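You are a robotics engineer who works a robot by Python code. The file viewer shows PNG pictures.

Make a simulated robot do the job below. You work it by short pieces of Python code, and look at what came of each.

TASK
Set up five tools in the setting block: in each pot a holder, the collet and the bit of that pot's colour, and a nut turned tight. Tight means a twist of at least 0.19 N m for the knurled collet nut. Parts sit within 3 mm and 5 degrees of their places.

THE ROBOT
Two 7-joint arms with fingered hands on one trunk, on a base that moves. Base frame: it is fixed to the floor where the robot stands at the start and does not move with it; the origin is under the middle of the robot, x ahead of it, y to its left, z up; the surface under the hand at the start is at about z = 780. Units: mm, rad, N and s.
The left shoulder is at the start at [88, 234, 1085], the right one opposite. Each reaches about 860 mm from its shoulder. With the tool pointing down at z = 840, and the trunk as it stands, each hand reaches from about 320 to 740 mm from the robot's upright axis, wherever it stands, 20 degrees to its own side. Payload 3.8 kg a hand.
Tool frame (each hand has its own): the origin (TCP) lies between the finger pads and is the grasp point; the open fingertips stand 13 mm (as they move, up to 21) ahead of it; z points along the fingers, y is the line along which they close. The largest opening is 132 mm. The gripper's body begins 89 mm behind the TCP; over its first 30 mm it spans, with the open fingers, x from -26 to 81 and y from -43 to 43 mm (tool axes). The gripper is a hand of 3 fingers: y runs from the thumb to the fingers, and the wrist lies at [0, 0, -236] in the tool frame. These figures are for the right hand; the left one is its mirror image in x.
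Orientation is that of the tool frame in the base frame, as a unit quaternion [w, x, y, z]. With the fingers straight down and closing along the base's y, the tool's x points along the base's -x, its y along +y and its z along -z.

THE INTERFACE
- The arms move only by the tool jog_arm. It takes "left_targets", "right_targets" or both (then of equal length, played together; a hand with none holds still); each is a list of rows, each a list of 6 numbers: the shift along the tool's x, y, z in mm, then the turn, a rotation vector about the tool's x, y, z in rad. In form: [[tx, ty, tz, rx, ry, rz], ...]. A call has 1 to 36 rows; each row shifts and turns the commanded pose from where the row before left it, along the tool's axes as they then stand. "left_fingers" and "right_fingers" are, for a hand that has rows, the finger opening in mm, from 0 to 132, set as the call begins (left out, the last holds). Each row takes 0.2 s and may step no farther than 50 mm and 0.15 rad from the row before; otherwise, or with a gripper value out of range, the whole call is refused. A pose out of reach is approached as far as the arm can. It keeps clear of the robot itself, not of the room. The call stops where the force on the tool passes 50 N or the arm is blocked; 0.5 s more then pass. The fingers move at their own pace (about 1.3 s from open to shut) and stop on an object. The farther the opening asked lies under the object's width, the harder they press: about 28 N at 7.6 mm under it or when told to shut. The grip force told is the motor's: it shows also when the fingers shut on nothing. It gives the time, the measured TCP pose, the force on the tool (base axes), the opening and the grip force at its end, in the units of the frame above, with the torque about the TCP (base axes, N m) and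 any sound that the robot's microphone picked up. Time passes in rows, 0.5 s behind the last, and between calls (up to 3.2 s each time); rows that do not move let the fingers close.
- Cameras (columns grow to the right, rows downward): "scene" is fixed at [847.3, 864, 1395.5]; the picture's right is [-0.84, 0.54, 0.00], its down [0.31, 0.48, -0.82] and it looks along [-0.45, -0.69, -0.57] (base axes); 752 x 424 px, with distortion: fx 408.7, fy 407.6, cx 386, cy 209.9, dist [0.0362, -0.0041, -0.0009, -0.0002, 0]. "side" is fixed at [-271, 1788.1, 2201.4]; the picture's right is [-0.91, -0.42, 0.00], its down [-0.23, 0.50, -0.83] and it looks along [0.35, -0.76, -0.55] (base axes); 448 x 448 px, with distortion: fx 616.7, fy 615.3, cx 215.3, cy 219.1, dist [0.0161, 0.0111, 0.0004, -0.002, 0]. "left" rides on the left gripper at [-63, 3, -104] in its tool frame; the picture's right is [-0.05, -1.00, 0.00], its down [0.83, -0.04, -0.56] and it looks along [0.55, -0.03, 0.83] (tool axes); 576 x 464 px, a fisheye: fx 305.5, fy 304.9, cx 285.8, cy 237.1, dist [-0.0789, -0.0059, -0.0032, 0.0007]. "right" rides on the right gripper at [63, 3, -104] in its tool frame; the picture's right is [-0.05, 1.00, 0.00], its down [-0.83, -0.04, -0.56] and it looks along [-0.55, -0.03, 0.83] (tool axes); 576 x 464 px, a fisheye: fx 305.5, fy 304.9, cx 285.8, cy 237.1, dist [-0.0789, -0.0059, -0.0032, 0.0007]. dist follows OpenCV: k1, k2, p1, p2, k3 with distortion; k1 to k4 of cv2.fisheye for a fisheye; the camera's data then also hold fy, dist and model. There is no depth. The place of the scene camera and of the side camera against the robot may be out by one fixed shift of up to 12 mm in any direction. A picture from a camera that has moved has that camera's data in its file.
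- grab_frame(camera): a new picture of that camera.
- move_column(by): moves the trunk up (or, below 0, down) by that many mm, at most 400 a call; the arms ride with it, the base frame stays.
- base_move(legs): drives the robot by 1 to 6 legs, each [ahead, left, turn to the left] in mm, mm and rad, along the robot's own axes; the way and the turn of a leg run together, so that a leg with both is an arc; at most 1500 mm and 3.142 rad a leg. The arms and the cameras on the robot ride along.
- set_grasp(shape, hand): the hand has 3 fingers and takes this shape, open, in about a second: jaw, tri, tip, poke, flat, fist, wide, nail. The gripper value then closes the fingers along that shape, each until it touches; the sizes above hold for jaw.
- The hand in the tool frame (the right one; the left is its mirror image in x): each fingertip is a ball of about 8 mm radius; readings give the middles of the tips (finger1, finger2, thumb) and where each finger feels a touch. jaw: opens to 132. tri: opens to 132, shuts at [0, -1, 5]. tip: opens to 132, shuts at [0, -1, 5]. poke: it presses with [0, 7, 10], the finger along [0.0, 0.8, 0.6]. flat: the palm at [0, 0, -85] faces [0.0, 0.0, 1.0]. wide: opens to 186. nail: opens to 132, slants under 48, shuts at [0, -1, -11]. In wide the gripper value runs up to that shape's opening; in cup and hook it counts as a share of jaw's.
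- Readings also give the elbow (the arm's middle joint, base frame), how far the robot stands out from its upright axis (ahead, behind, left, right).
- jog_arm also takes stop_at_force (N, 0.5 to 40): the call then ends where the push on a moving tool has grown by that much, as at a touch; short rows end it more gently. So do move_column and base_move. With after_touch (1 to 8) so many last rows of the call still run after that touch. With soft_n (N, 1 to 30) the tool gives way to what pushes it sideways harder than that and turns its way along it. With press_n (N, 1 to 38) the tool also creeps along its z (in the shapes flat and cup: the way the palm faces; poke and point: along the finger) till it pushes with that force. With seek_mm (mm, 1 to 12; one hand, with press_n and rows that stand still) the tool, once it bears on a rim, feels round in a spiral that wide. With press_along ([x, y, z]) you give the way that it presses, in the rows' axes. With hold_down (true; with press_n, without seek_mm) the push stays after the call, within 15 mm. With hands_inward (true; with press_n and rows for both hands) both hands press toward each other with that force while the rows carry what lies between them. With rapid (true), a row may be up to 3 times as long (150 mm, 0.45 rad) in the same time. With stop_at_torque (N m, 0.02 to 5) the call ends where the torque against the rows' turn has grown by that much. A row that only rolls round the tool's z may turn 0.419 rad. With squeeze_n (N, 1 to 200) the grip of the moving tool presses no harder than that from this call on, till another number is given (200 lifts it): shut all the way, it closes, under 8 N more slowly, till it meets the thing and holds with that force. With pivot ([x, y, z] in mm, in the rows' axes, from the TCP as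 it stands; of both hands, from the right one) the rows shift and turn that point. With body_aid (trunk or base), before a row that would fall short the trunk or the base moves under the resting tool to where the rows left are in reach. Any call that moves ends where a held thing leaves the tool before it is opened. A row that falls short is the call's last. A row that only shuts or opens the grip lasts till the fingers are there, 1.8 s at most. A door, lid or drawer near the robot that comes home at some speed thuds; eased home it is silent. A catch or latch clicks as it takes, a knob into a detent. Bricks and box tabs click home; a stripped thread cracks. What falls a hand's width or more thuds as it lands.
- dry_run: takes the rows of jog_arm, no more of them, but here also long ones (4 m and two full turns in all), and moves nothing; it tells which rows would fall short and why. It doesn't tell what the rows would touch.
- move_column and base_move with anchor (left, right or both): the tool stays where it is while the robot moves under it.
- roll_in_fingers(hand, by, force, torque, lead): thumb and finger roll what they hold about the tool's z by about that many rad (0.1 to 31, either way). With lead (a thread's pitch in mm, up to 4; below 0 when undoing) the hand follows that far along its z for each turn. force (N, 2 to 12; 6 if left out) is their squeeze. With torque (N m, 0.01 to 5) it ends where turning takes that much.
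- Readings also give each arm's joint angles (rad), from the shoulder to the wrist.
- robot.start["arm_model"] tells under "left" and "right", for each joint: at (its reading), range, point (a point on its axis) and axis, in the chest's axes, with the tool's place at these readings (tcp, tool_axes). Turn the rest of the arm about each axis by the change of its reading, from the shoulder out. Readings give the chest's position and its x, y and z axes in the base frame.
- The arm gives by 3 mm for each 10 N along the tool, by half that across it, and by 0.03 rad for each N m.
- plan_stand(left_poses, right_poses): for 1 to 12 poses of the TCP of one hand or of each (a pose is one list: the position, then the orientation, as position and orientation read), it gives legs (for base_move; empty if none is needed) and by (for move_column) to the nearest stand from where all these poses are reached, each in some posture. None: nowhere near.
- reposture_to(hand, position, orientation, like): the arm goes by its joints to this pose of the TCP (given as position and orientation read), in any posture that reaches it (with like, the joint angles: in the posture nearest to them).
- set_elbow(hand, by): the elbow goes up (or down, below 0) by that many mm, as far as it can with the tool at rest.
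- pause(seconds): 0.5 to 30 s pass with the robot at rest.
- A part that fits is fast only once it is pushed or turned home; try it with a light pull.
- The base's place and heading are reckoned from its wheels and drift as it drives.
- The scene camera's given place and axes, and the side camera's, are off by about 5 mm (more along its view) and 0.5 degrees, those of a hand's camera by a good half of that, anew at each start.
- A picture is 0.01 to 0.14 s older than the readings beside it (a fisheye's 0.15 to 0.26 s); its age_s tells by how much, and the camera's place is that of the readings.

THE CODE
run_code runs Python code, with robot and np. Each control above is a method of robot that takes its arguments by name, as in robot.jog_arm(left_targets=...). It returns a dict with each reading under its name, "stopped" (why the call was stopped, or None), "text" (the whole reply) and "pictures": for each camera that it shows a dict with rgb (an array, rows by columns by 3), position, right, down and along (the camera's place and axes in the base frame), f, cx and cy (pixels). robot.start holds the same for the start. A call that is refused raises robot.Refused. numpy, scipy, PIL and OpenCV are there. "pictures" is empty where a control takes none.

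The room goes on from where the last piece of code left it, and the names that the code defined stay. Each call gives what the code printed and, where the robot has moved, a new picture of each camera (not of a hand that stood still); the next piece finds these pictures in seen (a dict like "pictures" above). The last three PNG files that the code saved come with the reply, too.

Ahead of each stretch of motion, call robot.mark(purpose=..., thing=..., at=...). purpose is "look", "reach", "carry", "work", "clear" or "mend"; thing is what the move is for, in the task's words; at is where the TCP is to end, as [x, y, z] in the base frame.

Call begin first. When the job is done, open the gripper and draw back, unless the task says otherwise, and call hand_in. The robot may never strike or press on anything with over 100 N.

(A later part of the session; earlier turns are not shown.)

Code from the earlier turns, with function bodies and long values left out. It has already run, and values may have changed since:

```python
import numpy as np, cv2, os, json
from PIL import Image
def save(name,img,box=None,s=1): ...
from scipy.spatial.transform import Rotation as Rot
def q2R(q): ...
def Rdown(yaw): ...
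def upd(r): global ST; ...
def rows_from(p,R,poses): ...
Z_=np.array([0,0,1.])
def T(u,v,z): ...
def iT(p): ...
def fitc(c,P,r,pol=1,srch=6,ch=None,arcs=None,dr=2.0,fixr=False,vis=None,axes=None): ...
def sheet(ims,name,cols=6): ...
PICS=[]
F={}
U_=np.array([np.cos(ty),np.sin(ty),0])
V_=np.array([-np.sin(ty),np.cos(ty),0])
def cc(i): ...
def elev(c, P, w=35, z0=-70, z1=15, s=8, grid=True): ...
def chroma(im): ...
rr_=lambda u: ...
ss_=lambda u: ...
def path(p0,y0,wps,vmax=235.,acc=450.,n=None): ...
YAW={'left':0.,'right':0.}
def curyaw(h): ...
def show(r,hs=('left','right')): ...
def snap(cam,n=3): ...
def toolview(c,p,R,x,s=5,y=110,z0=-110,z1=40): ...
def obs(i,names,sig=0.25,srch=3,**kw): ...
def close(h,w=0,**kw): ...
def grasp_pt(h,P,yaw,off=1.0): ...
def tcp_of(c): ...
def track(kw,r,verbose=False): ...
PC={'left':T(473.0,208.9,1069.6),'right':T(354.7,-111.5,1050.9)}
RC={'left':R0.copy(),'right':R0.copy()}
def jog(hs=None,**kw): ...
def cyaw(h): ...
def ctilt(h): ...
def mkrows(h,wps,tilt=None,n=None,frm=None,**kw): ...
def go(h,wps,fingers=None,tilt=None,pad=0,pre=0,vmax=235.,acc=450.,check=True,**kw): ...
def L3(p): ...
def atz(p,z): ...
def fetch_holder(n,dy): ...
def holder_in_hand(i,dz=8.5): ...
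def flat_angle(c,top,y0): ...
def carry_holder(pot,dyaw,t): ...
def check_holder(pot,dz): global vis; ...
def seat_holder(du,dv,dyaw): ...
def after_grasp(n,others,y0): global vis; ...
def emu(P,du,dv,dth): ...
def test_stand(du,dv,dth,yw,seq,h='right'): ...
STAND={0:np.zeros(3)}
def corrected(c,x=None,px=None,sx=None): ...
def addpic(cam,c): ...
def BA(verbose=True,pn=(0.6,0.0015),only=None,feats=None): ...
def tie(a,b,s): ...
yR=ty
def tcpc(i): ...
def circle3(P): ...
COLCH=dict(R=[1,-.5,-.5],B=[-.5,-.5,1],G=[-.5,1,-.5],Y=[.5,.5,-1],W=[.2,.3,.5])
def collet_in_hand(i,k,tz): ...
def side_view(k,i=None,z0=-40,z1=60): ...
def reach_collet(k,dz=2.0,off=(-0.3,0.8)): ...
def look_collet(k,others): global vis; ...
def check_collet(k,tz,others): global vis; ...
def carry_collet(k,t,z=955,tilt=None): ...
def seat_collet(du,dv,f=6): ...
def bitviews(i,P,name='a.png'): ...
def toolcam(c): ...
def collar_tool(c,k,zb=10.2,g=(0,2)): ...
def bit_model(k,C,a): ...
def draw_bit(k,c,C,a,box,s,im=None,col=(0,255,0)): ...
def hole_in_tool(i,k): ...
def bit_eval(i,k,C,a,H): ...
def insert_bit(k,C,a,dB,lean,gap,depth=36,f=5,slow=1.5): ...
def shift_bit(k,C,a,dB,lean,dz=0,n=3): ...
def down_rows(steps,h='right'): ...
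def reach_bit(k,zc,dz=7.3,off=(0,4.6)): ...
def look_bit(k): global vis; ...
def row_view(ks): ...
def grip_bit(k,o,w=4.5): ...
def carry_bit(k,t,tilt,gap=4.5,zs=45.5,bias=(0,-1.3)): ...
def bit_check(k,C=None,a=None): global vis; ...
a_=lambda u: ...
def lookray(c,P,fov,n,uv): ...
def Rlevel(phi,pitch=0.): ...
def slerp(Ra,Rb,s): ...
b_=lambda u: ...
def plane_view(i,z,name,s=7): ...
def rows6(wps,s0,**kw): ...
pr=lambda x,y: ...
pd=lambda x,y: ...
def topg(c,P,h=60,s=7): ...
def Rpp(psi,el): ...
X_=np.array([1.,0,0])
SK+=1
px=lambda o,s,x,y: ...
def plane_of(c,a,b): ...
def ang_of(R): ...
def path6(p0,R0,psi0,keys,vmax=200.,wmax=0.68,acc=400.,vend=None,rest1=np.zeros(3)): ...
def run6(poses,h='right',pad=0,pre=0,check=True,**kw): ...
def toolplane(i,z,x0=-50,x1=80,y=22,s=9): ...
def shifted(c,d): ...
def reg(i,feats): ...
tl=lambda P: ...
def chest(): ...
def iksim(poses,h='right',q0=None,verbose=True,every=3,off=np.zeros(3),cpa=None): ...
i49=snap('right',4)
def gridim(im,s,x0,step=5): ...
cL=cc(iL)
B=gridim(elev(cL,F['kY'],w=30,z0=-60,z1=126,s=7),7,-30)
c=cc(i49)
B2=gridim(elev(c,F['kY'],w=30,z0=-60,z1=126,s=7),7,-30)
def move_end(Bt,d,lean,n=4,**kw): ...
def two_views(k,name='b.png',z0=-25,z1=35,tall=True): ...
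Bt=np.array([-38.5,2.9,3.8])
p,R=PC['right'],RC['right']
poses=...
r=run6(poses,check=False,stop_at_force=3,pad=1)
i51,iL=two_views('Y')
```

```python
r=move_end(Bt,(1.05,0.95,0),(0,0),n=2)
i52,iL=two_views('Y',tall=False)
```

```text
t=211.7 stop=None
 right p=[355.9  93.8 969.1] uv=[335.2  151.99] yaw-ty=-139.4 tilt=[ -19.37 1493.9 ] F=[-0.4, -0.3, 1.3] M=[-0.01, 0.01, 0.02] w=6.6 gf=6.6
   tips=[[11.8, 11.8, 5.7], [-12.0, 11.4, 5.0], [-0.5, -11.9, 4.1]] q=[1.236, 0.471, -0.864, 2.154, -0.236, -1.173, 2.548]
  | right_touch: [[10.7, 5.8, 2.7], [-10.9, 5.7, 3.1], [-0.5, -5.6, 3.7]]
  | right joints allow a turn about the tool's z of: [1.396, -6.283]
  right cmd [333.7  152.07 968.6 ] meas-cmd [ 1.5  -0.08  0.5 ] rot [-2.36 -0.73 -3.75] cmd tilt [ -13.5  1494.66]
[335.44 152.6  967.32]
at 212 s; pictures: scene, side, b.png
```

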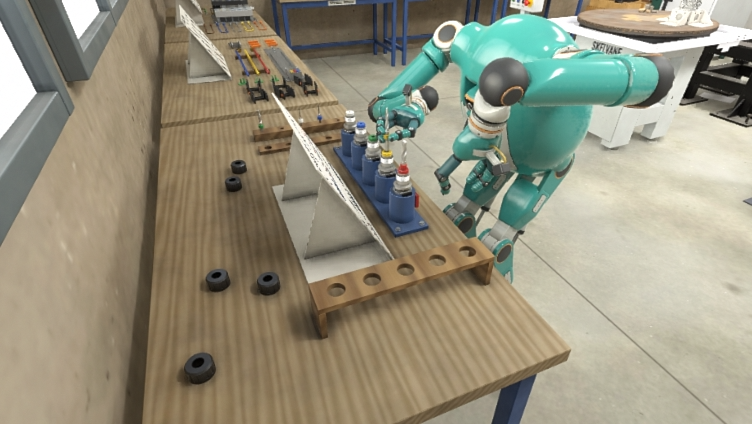

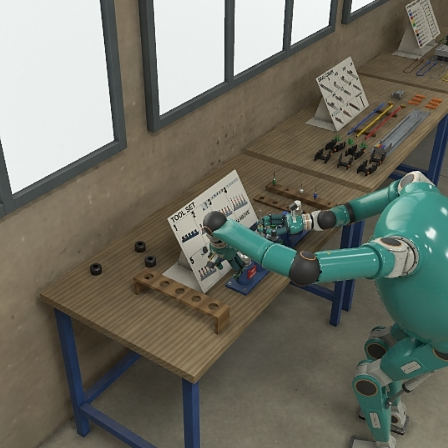

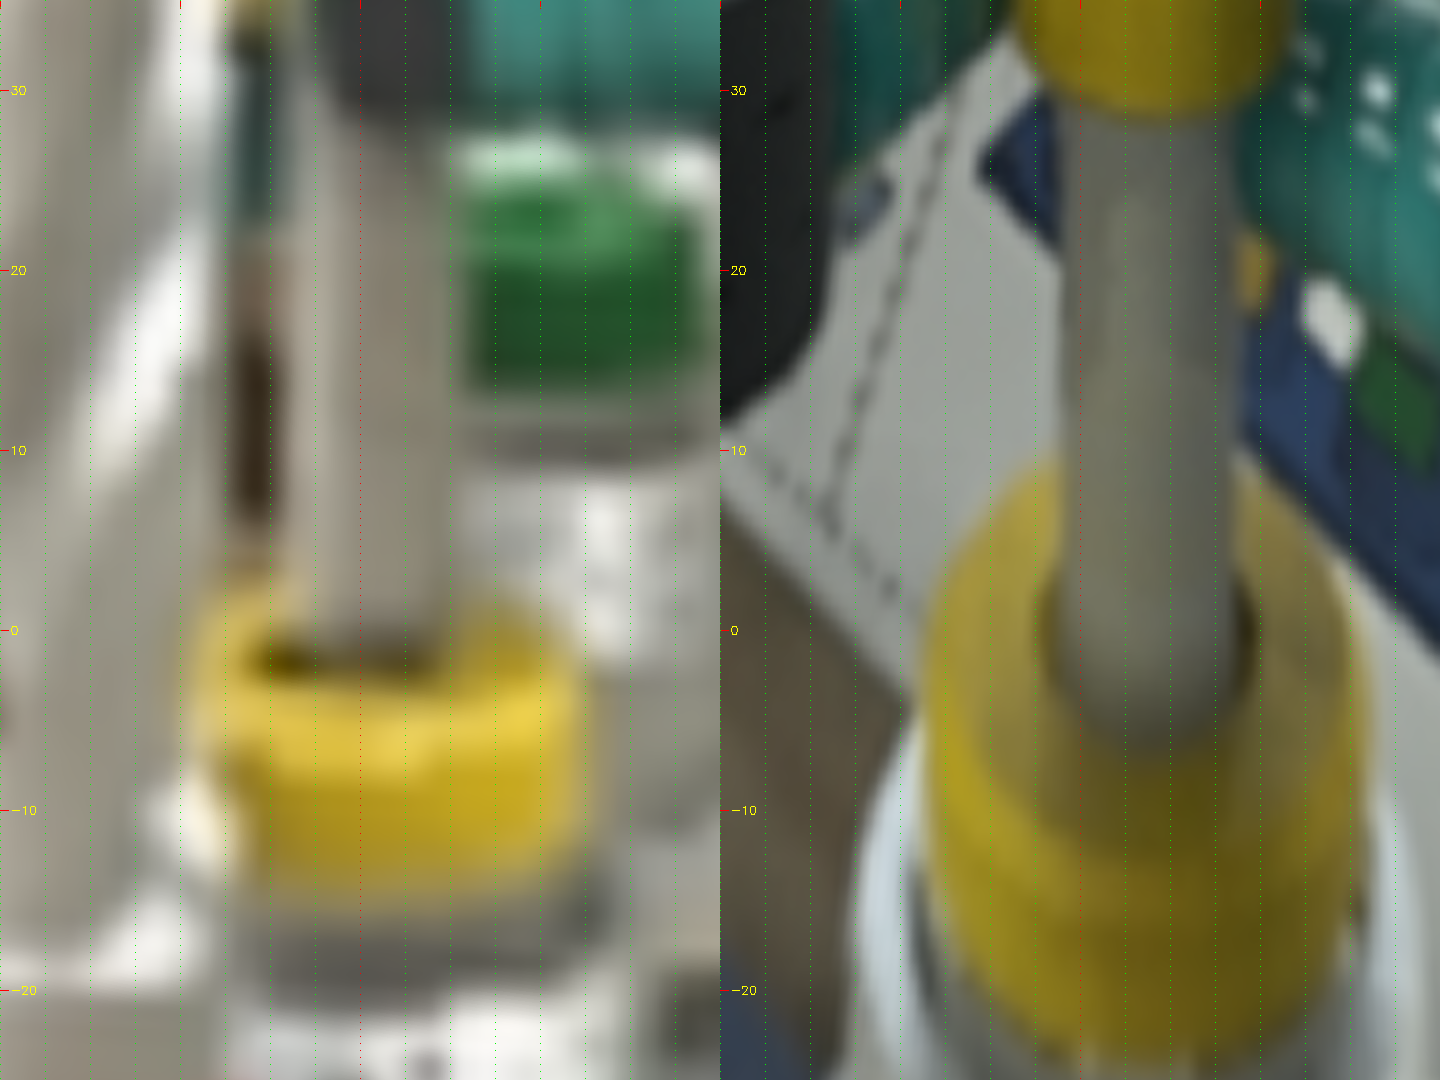

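```python
r=move_end(Bt,(0.4,0.3,0.9),(0,0),n=1)
i53,iL=two_views('Y',tall=False)
cL=cc(iL); a_=F['kY']-cL['position']; a_[2]=0; a_/=np.linalg.norm(a_); e_=np.cross(a_,Z_)
for k in 'RGBW':
    P=F['k'+k]; d=P-cL['position']; s=((F['kY']-cL['position'])@a_)/(d@a_); print(k,(cL['position']+d*s-F['kY'])@e_,(cL['position']+d*s-F['kY'])[2],s)
Image.fromarray(gridim(elev(cL,F['kY'],w=45,z0=-55,z1=60,s=10),10,-45)).save('a.png')
```

```text
t=212.2 stop=None
 right p=[354.9  94.8 968.7] uv=[334.05 152.81] yaw-ty=-139.4 tilt=[ -19.37 1493.9 ] F=[0.3, -0.3, 0.3] M=[-0.02, 0.05, 0.01] w=6.8 gf=5.7
   tips=[[11.8, 11.8, 5.7], [-12.0, 11.4, 5.0], [-0.5, -11.9, 4.1]] q=[1.237, 0.469, -0.862, 2.15, -0.234, -1.173, 2.546]
  | right_touch: [[11.0, 6.4, 3.3], [-11.2, 5.6, 2.6], [-0.1, -6.8, 3.1]]
  | right joints allow a turn about the tool's z of: [1.396, -6.283]
  right cmd [334.1  152.37 969.5 ] meas-cmd [-0.05  0.44 -0.8 ] rot [-2.36 -0.73 -3.75] cmd tilt [ -13.5  1494.66]
[334.57 154.02 969.37]
R -15.646767166944883 -41.274633718525706 1.3572639634168093
G 9.246566823455332 23.928190086718246 0.7919800962807723
B 15.281236804765731 39.81225291250223 0.6552289797987265
W 19.626459896640416 50.87681491630417 0.5589841586824582
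at 212 s; pictures: scene, side, b.png, a.png
```

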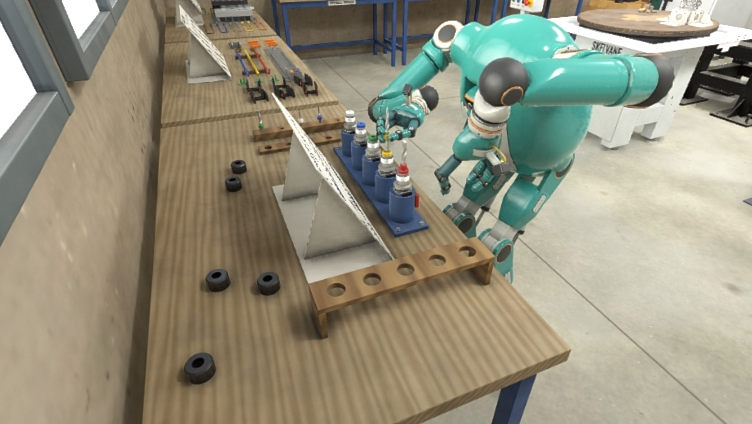

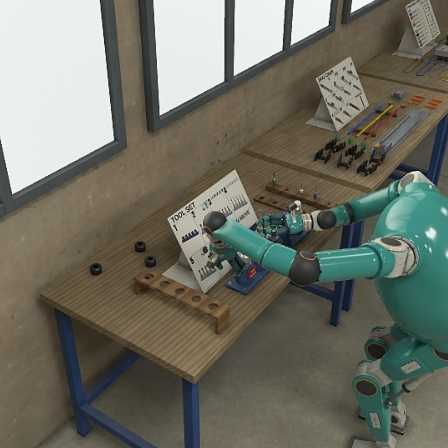

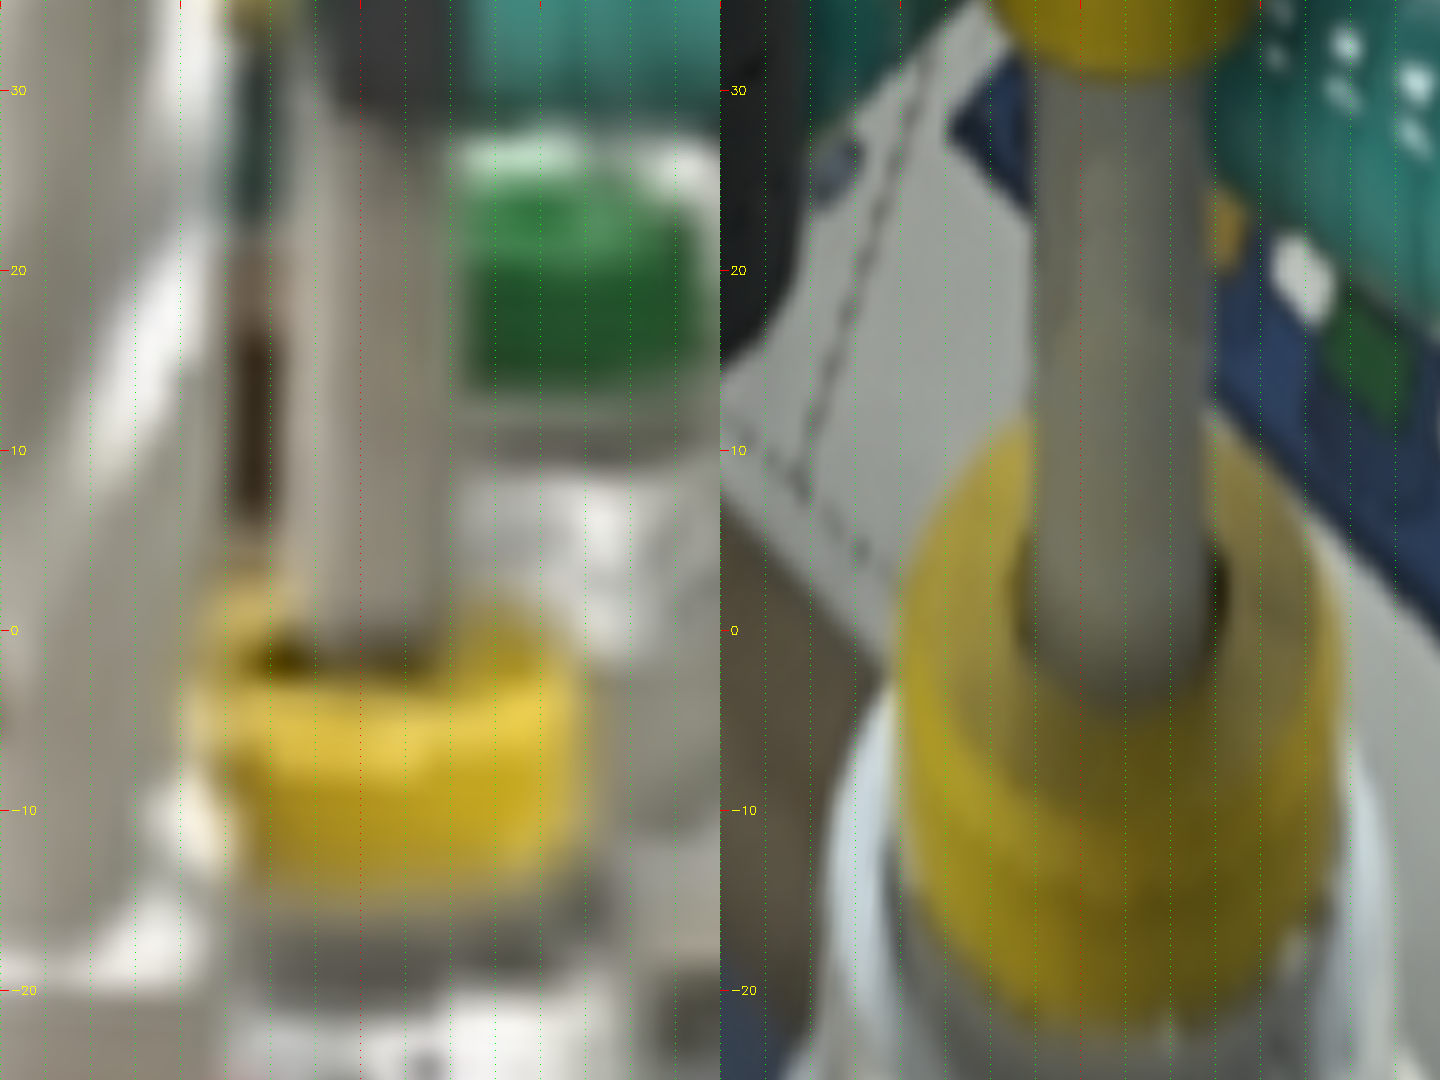

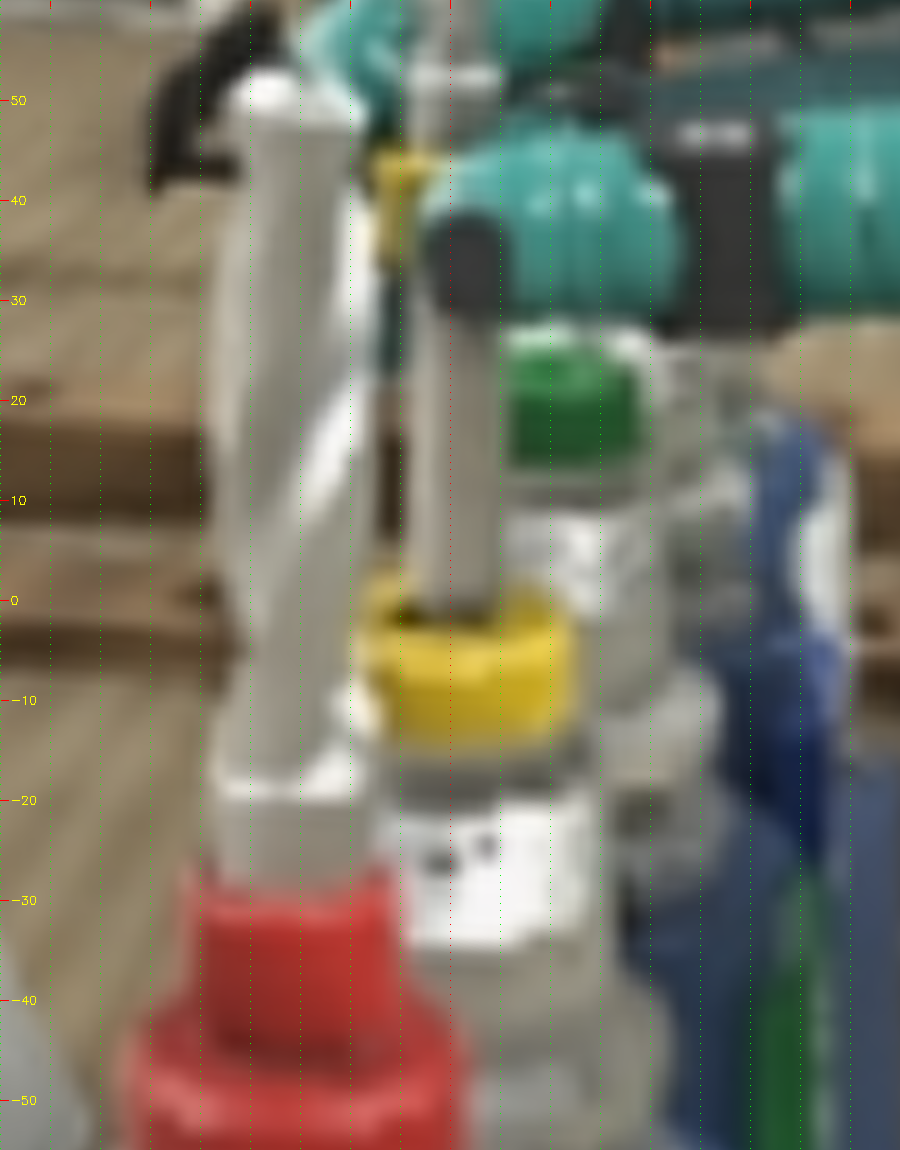

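```python
p,R=PC['right'],RC['right']
poses=[(p+T(-0.3*a,-0.25*a,-z),R) for a,z in [(0,0.8),(0,1.6),(0.3,2.4),(0.6,3.4),(1,4.6),(1,6.2),(1,8.2),(1,10.5),(1,13),(1,15)]]
r=run6(poses,check=False,stop_at_force=4,pad=1); print(iT(np.array(r['right_elbow'])))
i54,iL=two_views('Y')
```

```text
t=214.6 stop=None
 right p=[355.7  94.  954.5] uv=[334.97 152.15] yaw-ty=-139.4 tilt=[ -21.49 1493.49] F=[-0.5, 0.1, -1.0] M=[0.02, 0.02, 0.04] w=6.9 gf=6.4
   tips=[[12.2, 11.0, 4.7], [-12.0, 11.4, 5.0], [-0.5, -11.9, 4.1]] q=[1.201, 0.466, -0.874, 2.136, -0.274, -1.14, 2.555]
  | right_touch: [[11.2, 5.8, 4.0], [-11.6, 5.5, 3.3], [0.1, -5.4, 2.8]]
  | right joints allow a turn about the tool's z of: [1.396, -6.283]
  right cmd [333.8  152.12 954.5 ] meas-cmd [1.17 0.03 0.  ] rot [-3.77 -1.12 -5.06] cmd tilt [ -13.5  1494.66]
[ 171.22 -271.59  852.1 ]
[335.52 153.58 954.64]
at 215 s; pictures: scene, right, side, a.png, b.png
```

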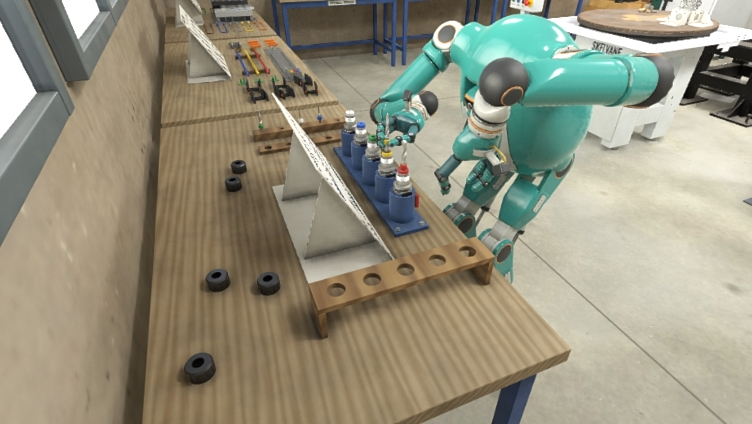

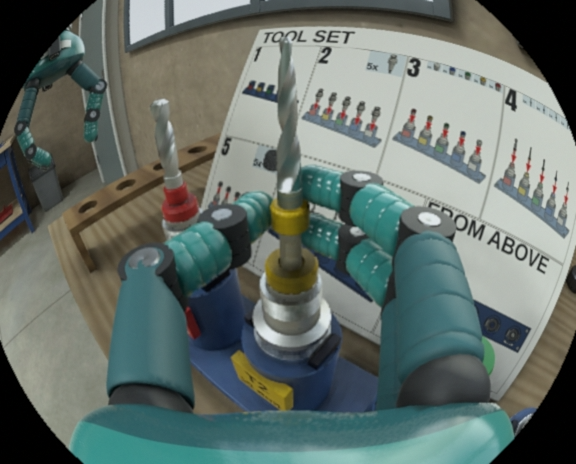

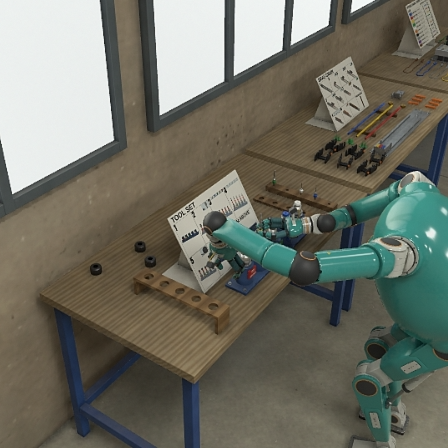

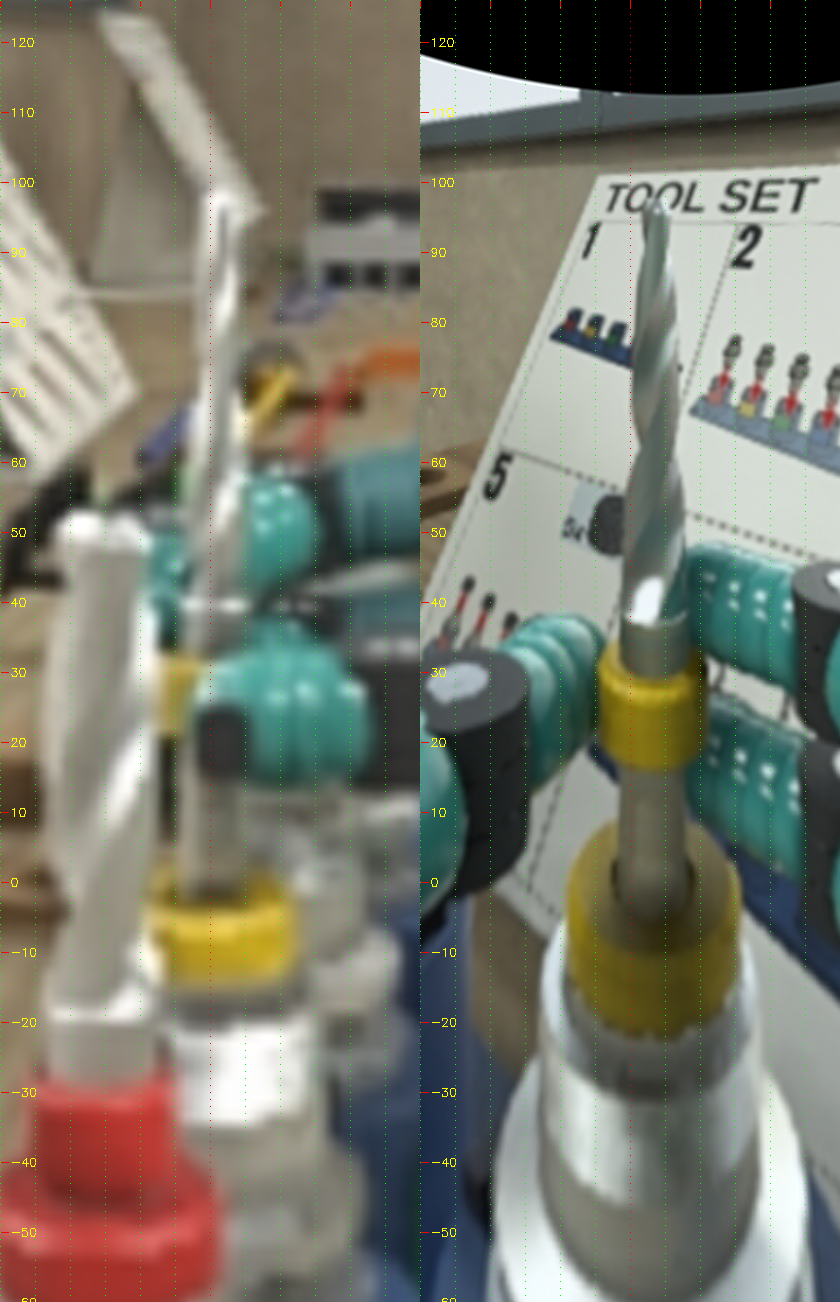

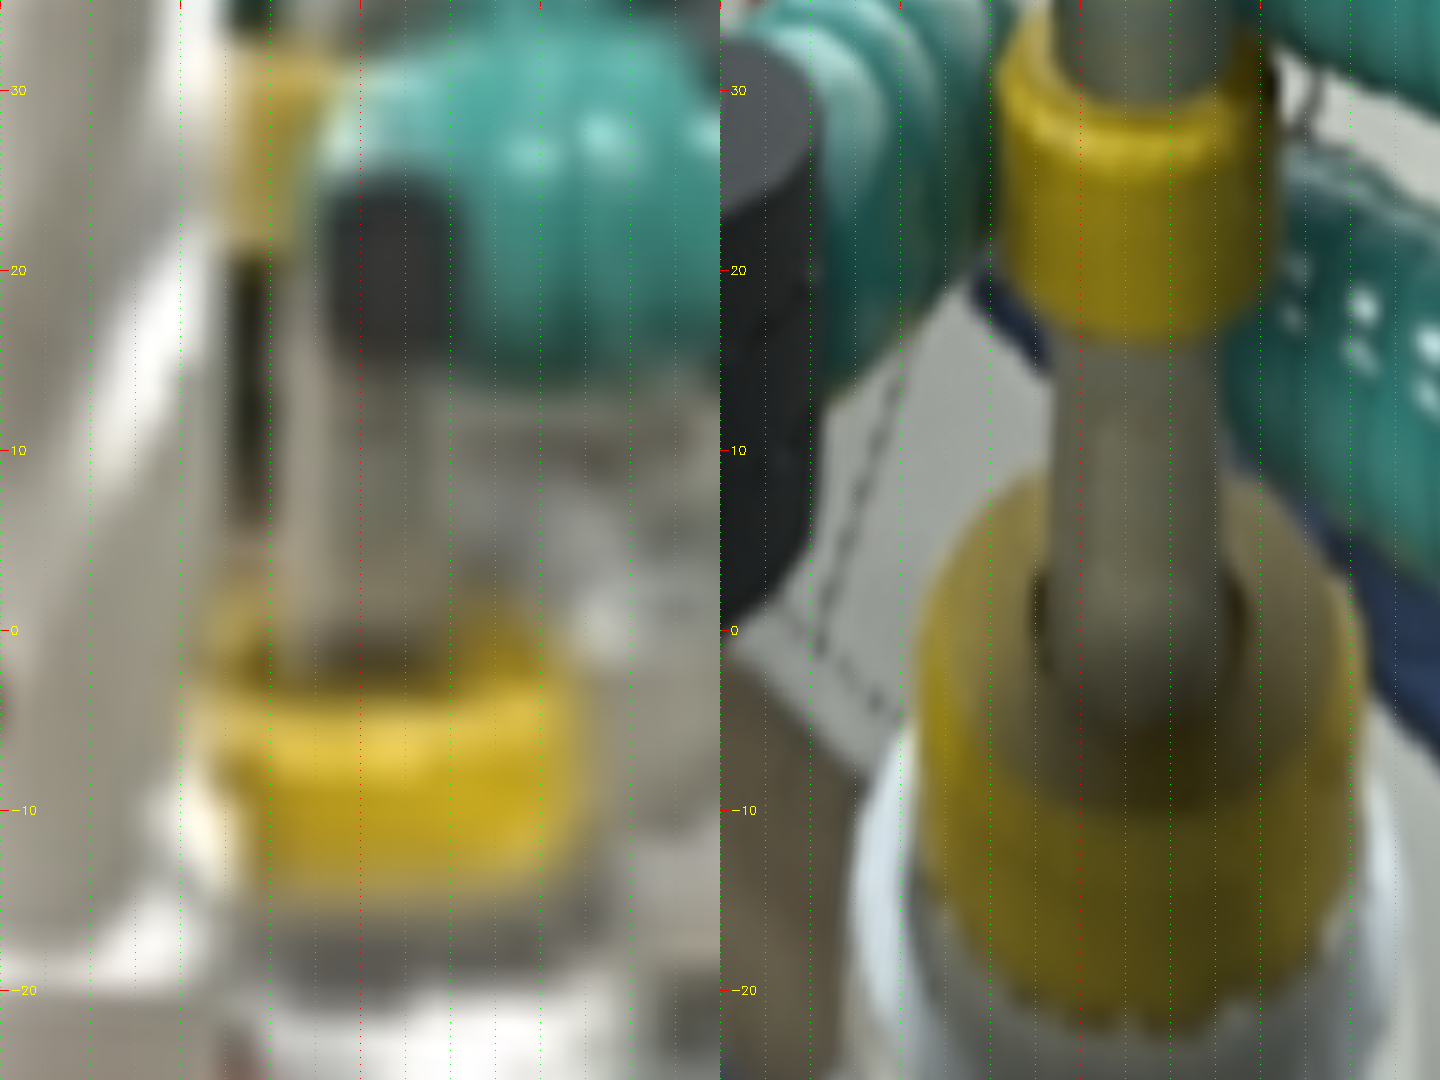

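```python
r=jog(right_targets=down_rows([1.6,1.4]),stop_at_force=3)
robot.mark(purpose='clear',thing='yellow bit',at=L3(PC['right']-50*RC['right'][:,2]))
r=jog(right_targets=[[0.]*6]*2,right_fingers=34)
i55,iL=two_views('Y')
```

```text
t=215.3 stop=None
 right p=[354.8  93.1 952.2] uv=[334.24 151.12] yaw-ty=-139.4 tilt=[ -21.49 1493.49] F=[0.3, -0.9, 0.2] M=[0.03, -0.03, -0.04] w=6.9 gf=5.7
   tips=[[12.2, 11.0, 4.7], [-12.0, 11.4, 5.0], [-0.5, -11.9, 4.1]] q=[1.196, 0.464, -0.876, 2.133, -0.279, -1.133, 2.557]
  | right_touch: [[10.4, 5.6, 2.8], [-11.0, 5.5, 3.2], [0.6, -6.3, 3.8]]
  | right joints allow a turn about the tool's z of: [1.396, -6.283]
  right cmd [333.8  152.12 951.5 ] meas-cmd [ 0.44 -1.    0.7 ] rot [-3.77 -1.12 -5.06] cmd tilt [ -13.5  1494.66]
t=216.9 stop=None
 right p=[354.8  93.2 952.3] uv=[334.22 151.21] yaw-ty=-139.4 tilt=[ -21.49 1493.49] F=[1.7, -1.1, -0.4] M=[0.01, 0.01, -0.03] w=31.7 gf=0.0
   tips=[[11.5, 24.7, 5.1], [-12.2, 24.9, 6.0], [-0.1, -25.8, 4.9]] q=[1.196, 0.464, -0.876, 2.135, -0.279, -1.133, 2.557]
  | left_mean force: [0.06, 0.02, 0.21]
  | right_mean force: [0.25, 0.09, -0.22]
  | right joints allow a turn about the tool's z of: [1.396, -6.283]
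  right cmd [333.8  152.12 951.5 ] meas-cmd [ 0.42 -0.91  0.8 ] rot [-3.77 -1.12 -5.06] cmd tilt [ -13.5  1494.66]
[334.46 153.36 951.26]
at 217 s; pictures: scene, right, side, a.png, b.png
```

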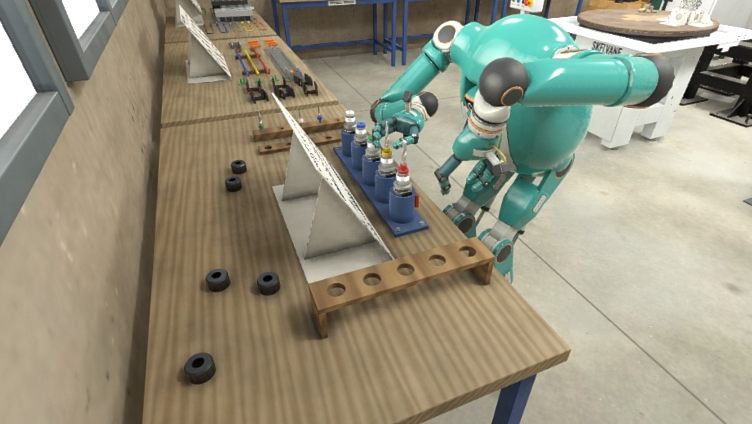

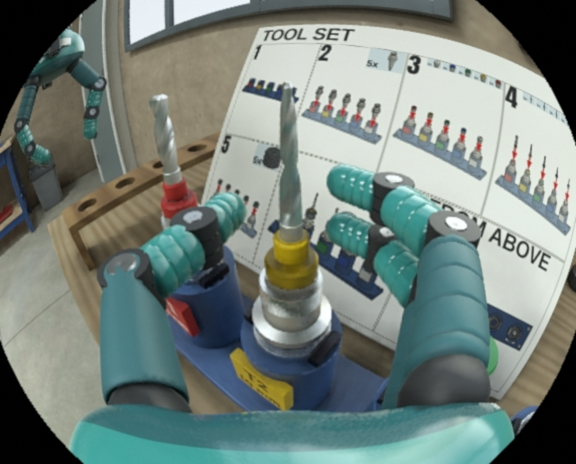

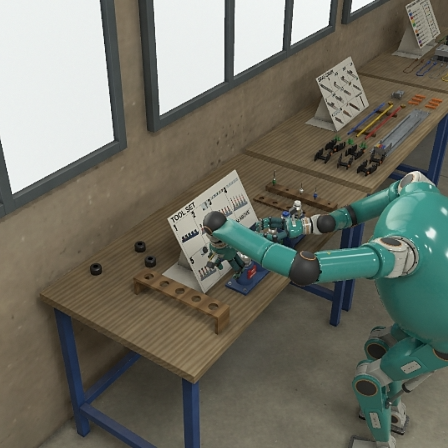

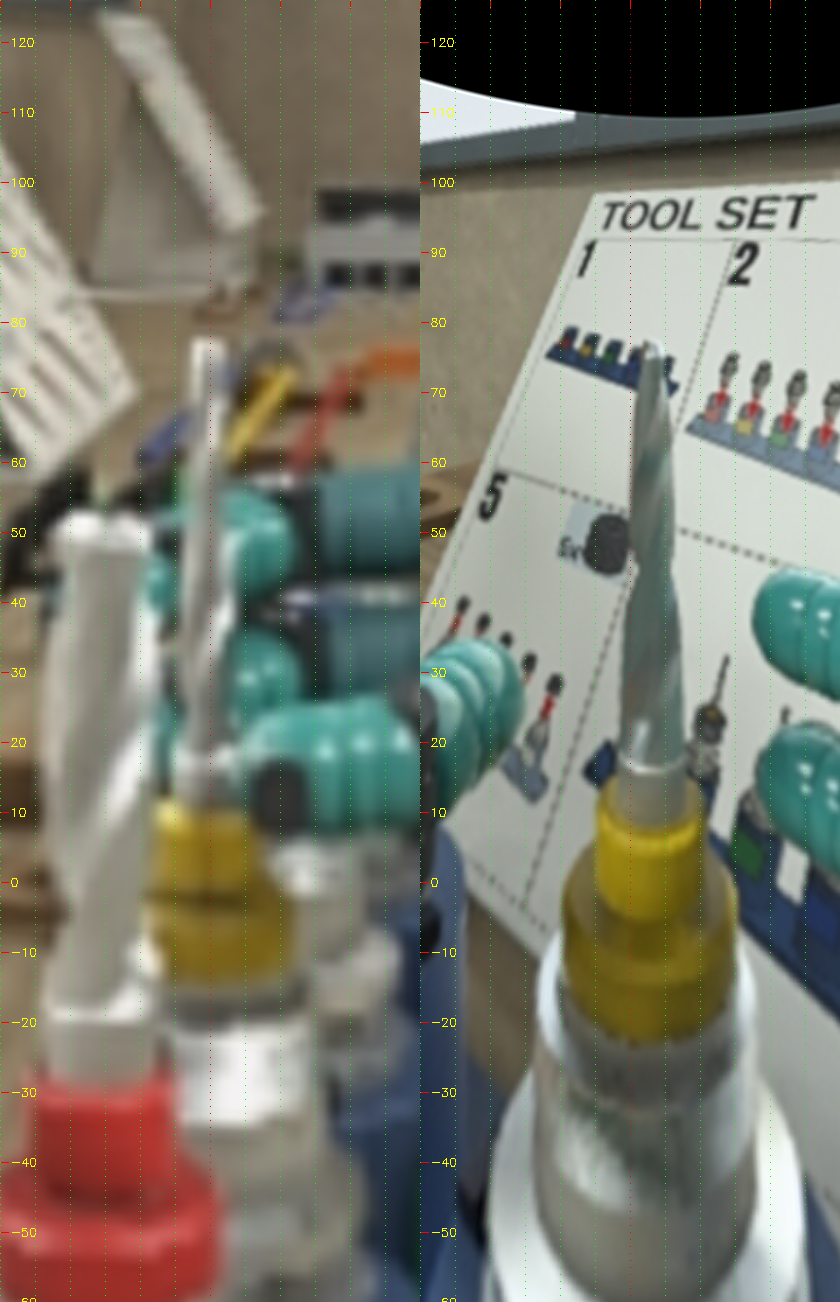

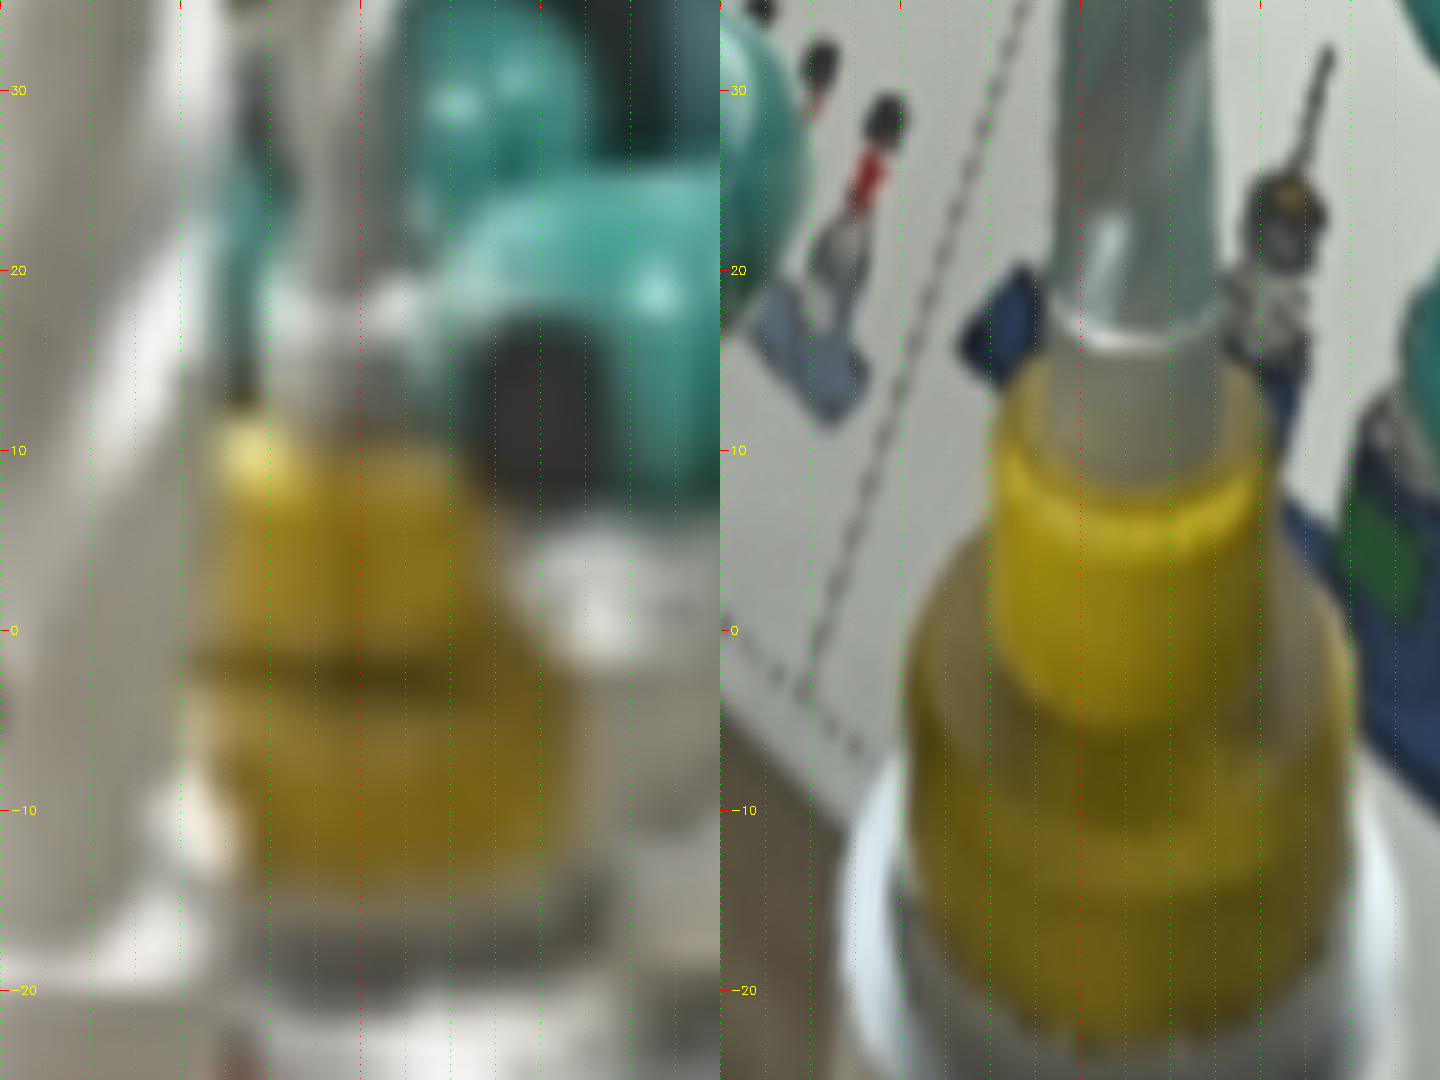

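```python
p=PC['right']; zt=RC['right'][:,2]
gG=F['bG']+[0,0,5.3]-Rdown(yR)@np.array([0,4.0,0]); print(iT(gG))
pre=atz(gG,935)-195*X_
kk=[(p-26*zt+[0,0,8],40,85),(T(314,80,988),42,78),(T(355,-40,1003),50,58),(T(380,-200,995),85,30),(T(386,-330,965),140,8),(pre,180,0)]
P=path6(p,RC['right'],40,kk,vmax=200,wmax=0.7,acc=400); print(len(P)); o=iksim(P,every=3)
print(robot.dry_run(right_targets=rows_from(PC['right'],RC['right'],P))['text'])
```

```text
[ 578.7 -376.1  828.3]
28
0 [327. 148. 954.] [ 1.19  0.47 -0.88  2.16 -0.28 -1.15  2.55] dq 0.03 err 0.000 elbow [ 169. -274.  848.]
3 [312.  97. 982.] [ 1.21  0.6  -0.77  2.37 -0.01 -1.31  2.48] dq 0.18 err 0.000 elbow [ 184. -312.  873.]
6 [ 344.   -4. 1001.] [ 1.25  1.02 -0.44  2.38  0.78 -1.23  2.32] dq 0.30 err 0.001 elbow [ 187. -422.  962.]
9 [ 366. -107. 1001.] [ 1.24  1.36 -0.3   2.08  1.59 -1.19  1.67] dq 0.25 err 0.001 elbow [ 148. -493. 1040.]
12 [ 378. -183.  997.] [ 1.35  1.37 -0.35  1.74  1.87 -1.54  1.08] dq 0.17 err 0.000 elbow [ 156. -486. 1058.]
15 [ 384. -244.  989.] [ 1.49  1.34 -0.47  1.5   1.85 -1.85  0.61] dq 0.16 err 0.000 elbow [ 173. -470. 1072.]
18 [ 386. -293.  976.] [ 1.57  1.37 -0.6   1.43  1.78 -1.96  0.14] dq 0.16 err 0.000 elbow [ 173. -469. 1088.]
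21 [ 386. -340.  962.] [ 1.54  1.43 -0.63  1.46  1.68 -1.97 -0.33] dq 0.16 err 0.000 elbow [ 159. -483. 1092.]
24 [ 387. -386.  945.] [ 1.38  1.5  -0.52  1.5   1.6  -1.92 -0.82] dq 0.16 err 0.000 elbow [ 136. -504. 1086.]
27 [ 386. -409.  935.] [ 1.27  1.54 -0.46  1.51  1.58 -1.86 -1.09] dq 0.04 err 0.000 elbow [ 121. -515. 1085.]
every row is in reach
right fingertips at the last pose, as now bent (base frame): [[306.0, -441.0, 930.0], [330.0, -445.0, 929.0], [309.0, -494.0, 930.0]]
at 217 s; pictures: scene, side
```

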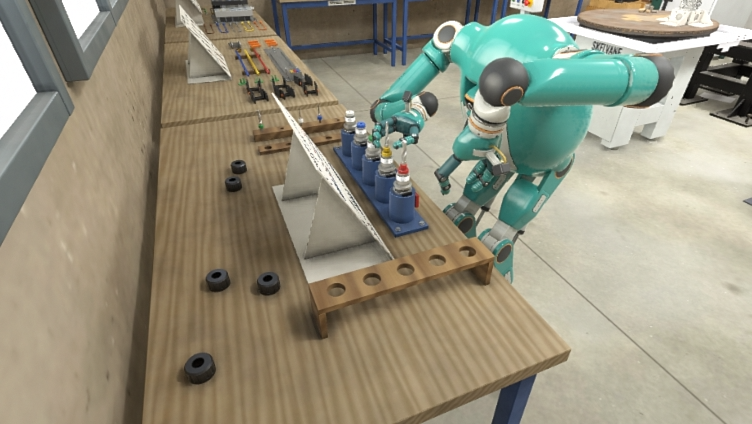

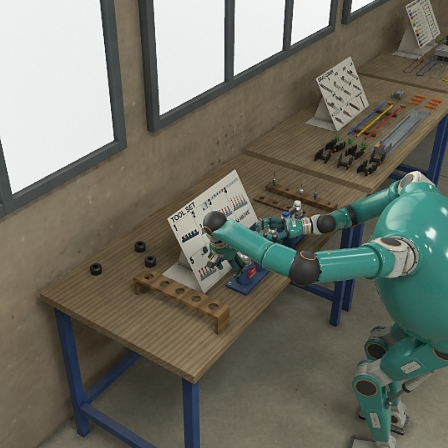

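```python
P=path6(PC['right'],RC['right'],40,kk,vmax=185,wmax=0.7,acc=350)
robot.mark(purpose='clear',thing='yellow bit',at=L3(pre))
r=run6(P,right_fingers=32); YAW['right']=yR
print(iT(np.array(r['right_elbow'])))
assert r['stopped'] is None
robot.mark(purpose='reach',thing='green bit',at=L3(gG))
r=robot.base_move(legs=[[190,0,0]],anchor='left'); upd(r); show(r); print(r['text'].split('robot x')[1][:200])
STAND.setdefault(SK,np.zeros(3)); SK+=1
for h in('left','right'): PC[h]=np.array(r[h+'_position']); RC[h]=q2R(r[h+'_orientation'])
i56=snap('right',4); save('a.png',PICS[i56]['rgb'],(220,120,360,300),6)
```

```text
t=222.9 stop=None
 right p=[ 312.7 -468.2  935.5] uv=[ 386.59 -409.32] yaw-ty=-0.0 tilt=[0.34 3.99] F=[0.3, -0.4, 0.6] M=[-0.02, 0.01, 0.01] w=29.8 gf=0.0
   tips=[[12.0, 24.0, 5.1], [-12.2, 24.9, 6.0], [0.3, -25.3, 5.2]] q=[1.489, 1.644, -0.801, 1.524, 1.705, -1.738, -1.093]
  | right joints allow a turn about the tool's z of: [4.014, -1.92]
  right cmd [ 386.45 -408.71  935.  ] meas-cmd [ 0.14 -0.62  0.5 ] rot [0.34 3.99 0.28] cmd tilt [0. 0.]
[ 116.76 -518.58 1118.  ]
t=227.2 stop=None
 left p=[353.8 366.6 968.7] uv=[287.52 420.6 ] yaw-ty=90.7 tilt=[  4.17 326.01] F=[0.1, 0.3, 0.4] M=[0.03, 0.02, 0.02] w=46.2 gf=0.0
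   tips=[[-11.6, 30.6, 4.5], [11.8, 30.9, 4.9], [0.1, -31.6, 3.7]] q=[1.963, 2.073, -1.337, 2.072, -0.922, 1.503, 0.291]
 right p=[ 502.5 -462.2  936. ] uv=[ 572.71 -371.67] yaw-ty=0.2 tilt=[0.16 1.99] F=[-0.5, -0.4, -0.5] M=[-0.02, -0.05, -0.03] w=29.8 gf=0.1
   tips=[[12.0, 24.0, 5.1], [-12.2, 24.9, 6.0], [0.3, -25.3, 5.2]] q=[1.491, 1.644, -0.801, 1.522, 1.705, -1.738, -1.091]
, y, heading: [-5.5, 2.3, 0.01]
stands out: [551.0, 280.0, 618.0, 592.0]
chest position: [36.7, 2.5, 1072.5]
chest axes: [[0.891, 0.0086, -0.4538], [-0.0097, 1.0, 0.0], [0.4538, 0.0044, 0.8911]]
at 227 s; pictures: scene, right, left, side, a.png
```

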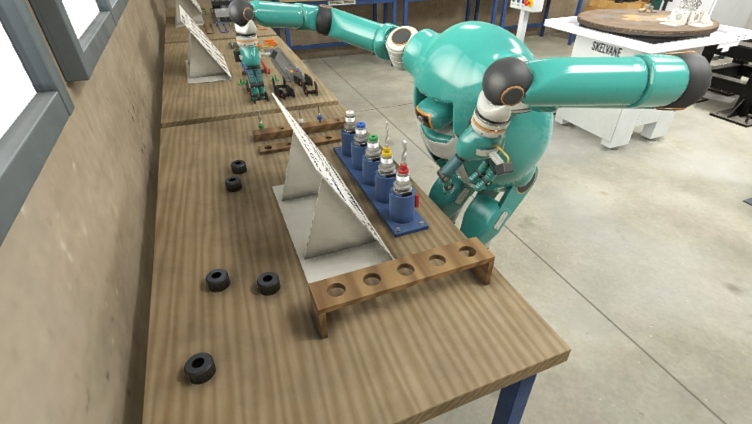

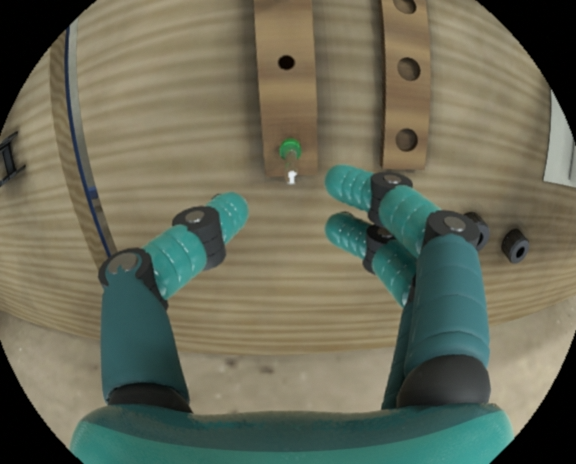

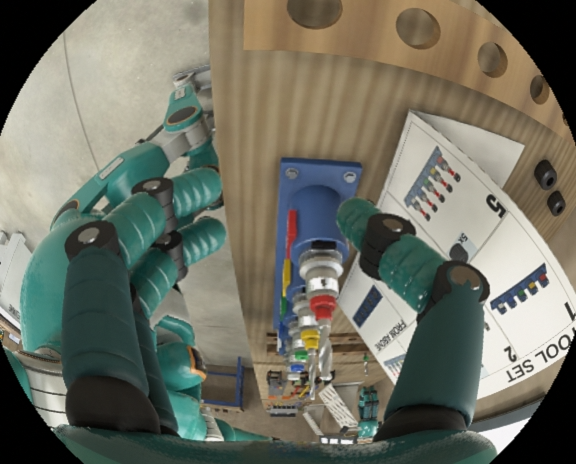

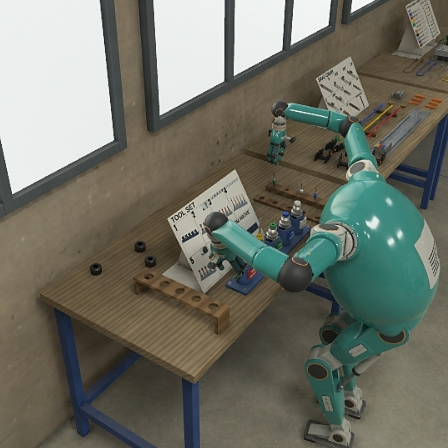

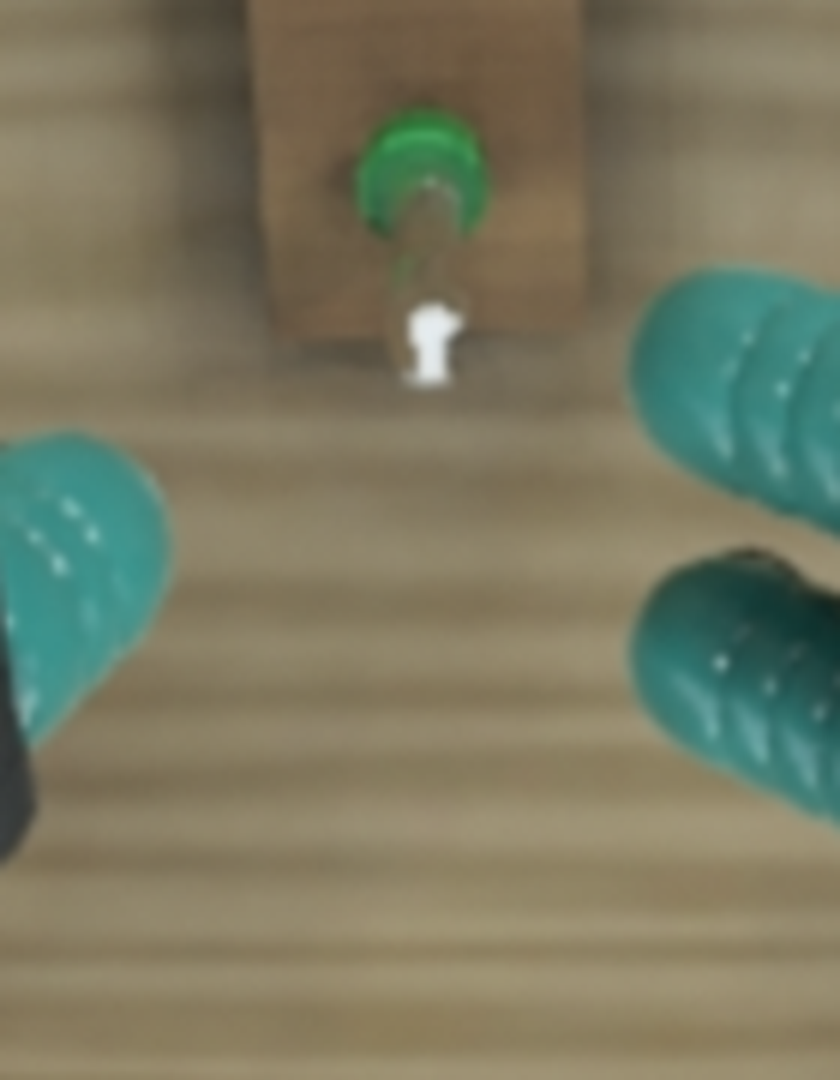

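```python
vis=[]; c=cc(i56); ds=[]
for n in ('r2','r3','r4'):
    try:
        P,rr,u,rms=fitc(c,F[n],11.3,1,srch=7,vis=vis); print(n,iT(P-F[n]),rr,rms); ds.append(P-F[n])
    except Exception as e: print(n,e)
o=fitc(c,atz(F['bG'],828.5),7.9,-1,srch=6,vis=vis,ch=COLCH['G'],arcs=[(60,300)],fixr=True); print('collar top',iT(o[0]),iT(F['bG']),iT(F['bR']))
P,rr,u,rms=fitc(c,atz(F['bR'],805),6.4,1,srch=7,vis=vis); print('red hole',iT(P),rr)
print(iT(tcpc(i56)[0]),iT(PC['right']))
sheet(vis,'c.png',5)
```

```text
r2 [0.71 2.03 0.  ] 11.391751513846682 0.15000117379131048
r3 [0.99 2.26 0.  ] 11.373061802308037 0.14031664898903012
r4 [1.29 2.52 0.  ] 11.356117578306645 0.14512085354049103
collar top [ 578.14 -368.23  828.5 ] [ 578.7 -372.1  823. ] [ 510.7 -372.1  823. ]
red hole [ 511.87 -368.45  805.  ] 6.104147671849179
[ 573.94 -372.34  935.8 ] [ 572.71 -371.67  936.  ]
at 227 s; pictures: c.png
```

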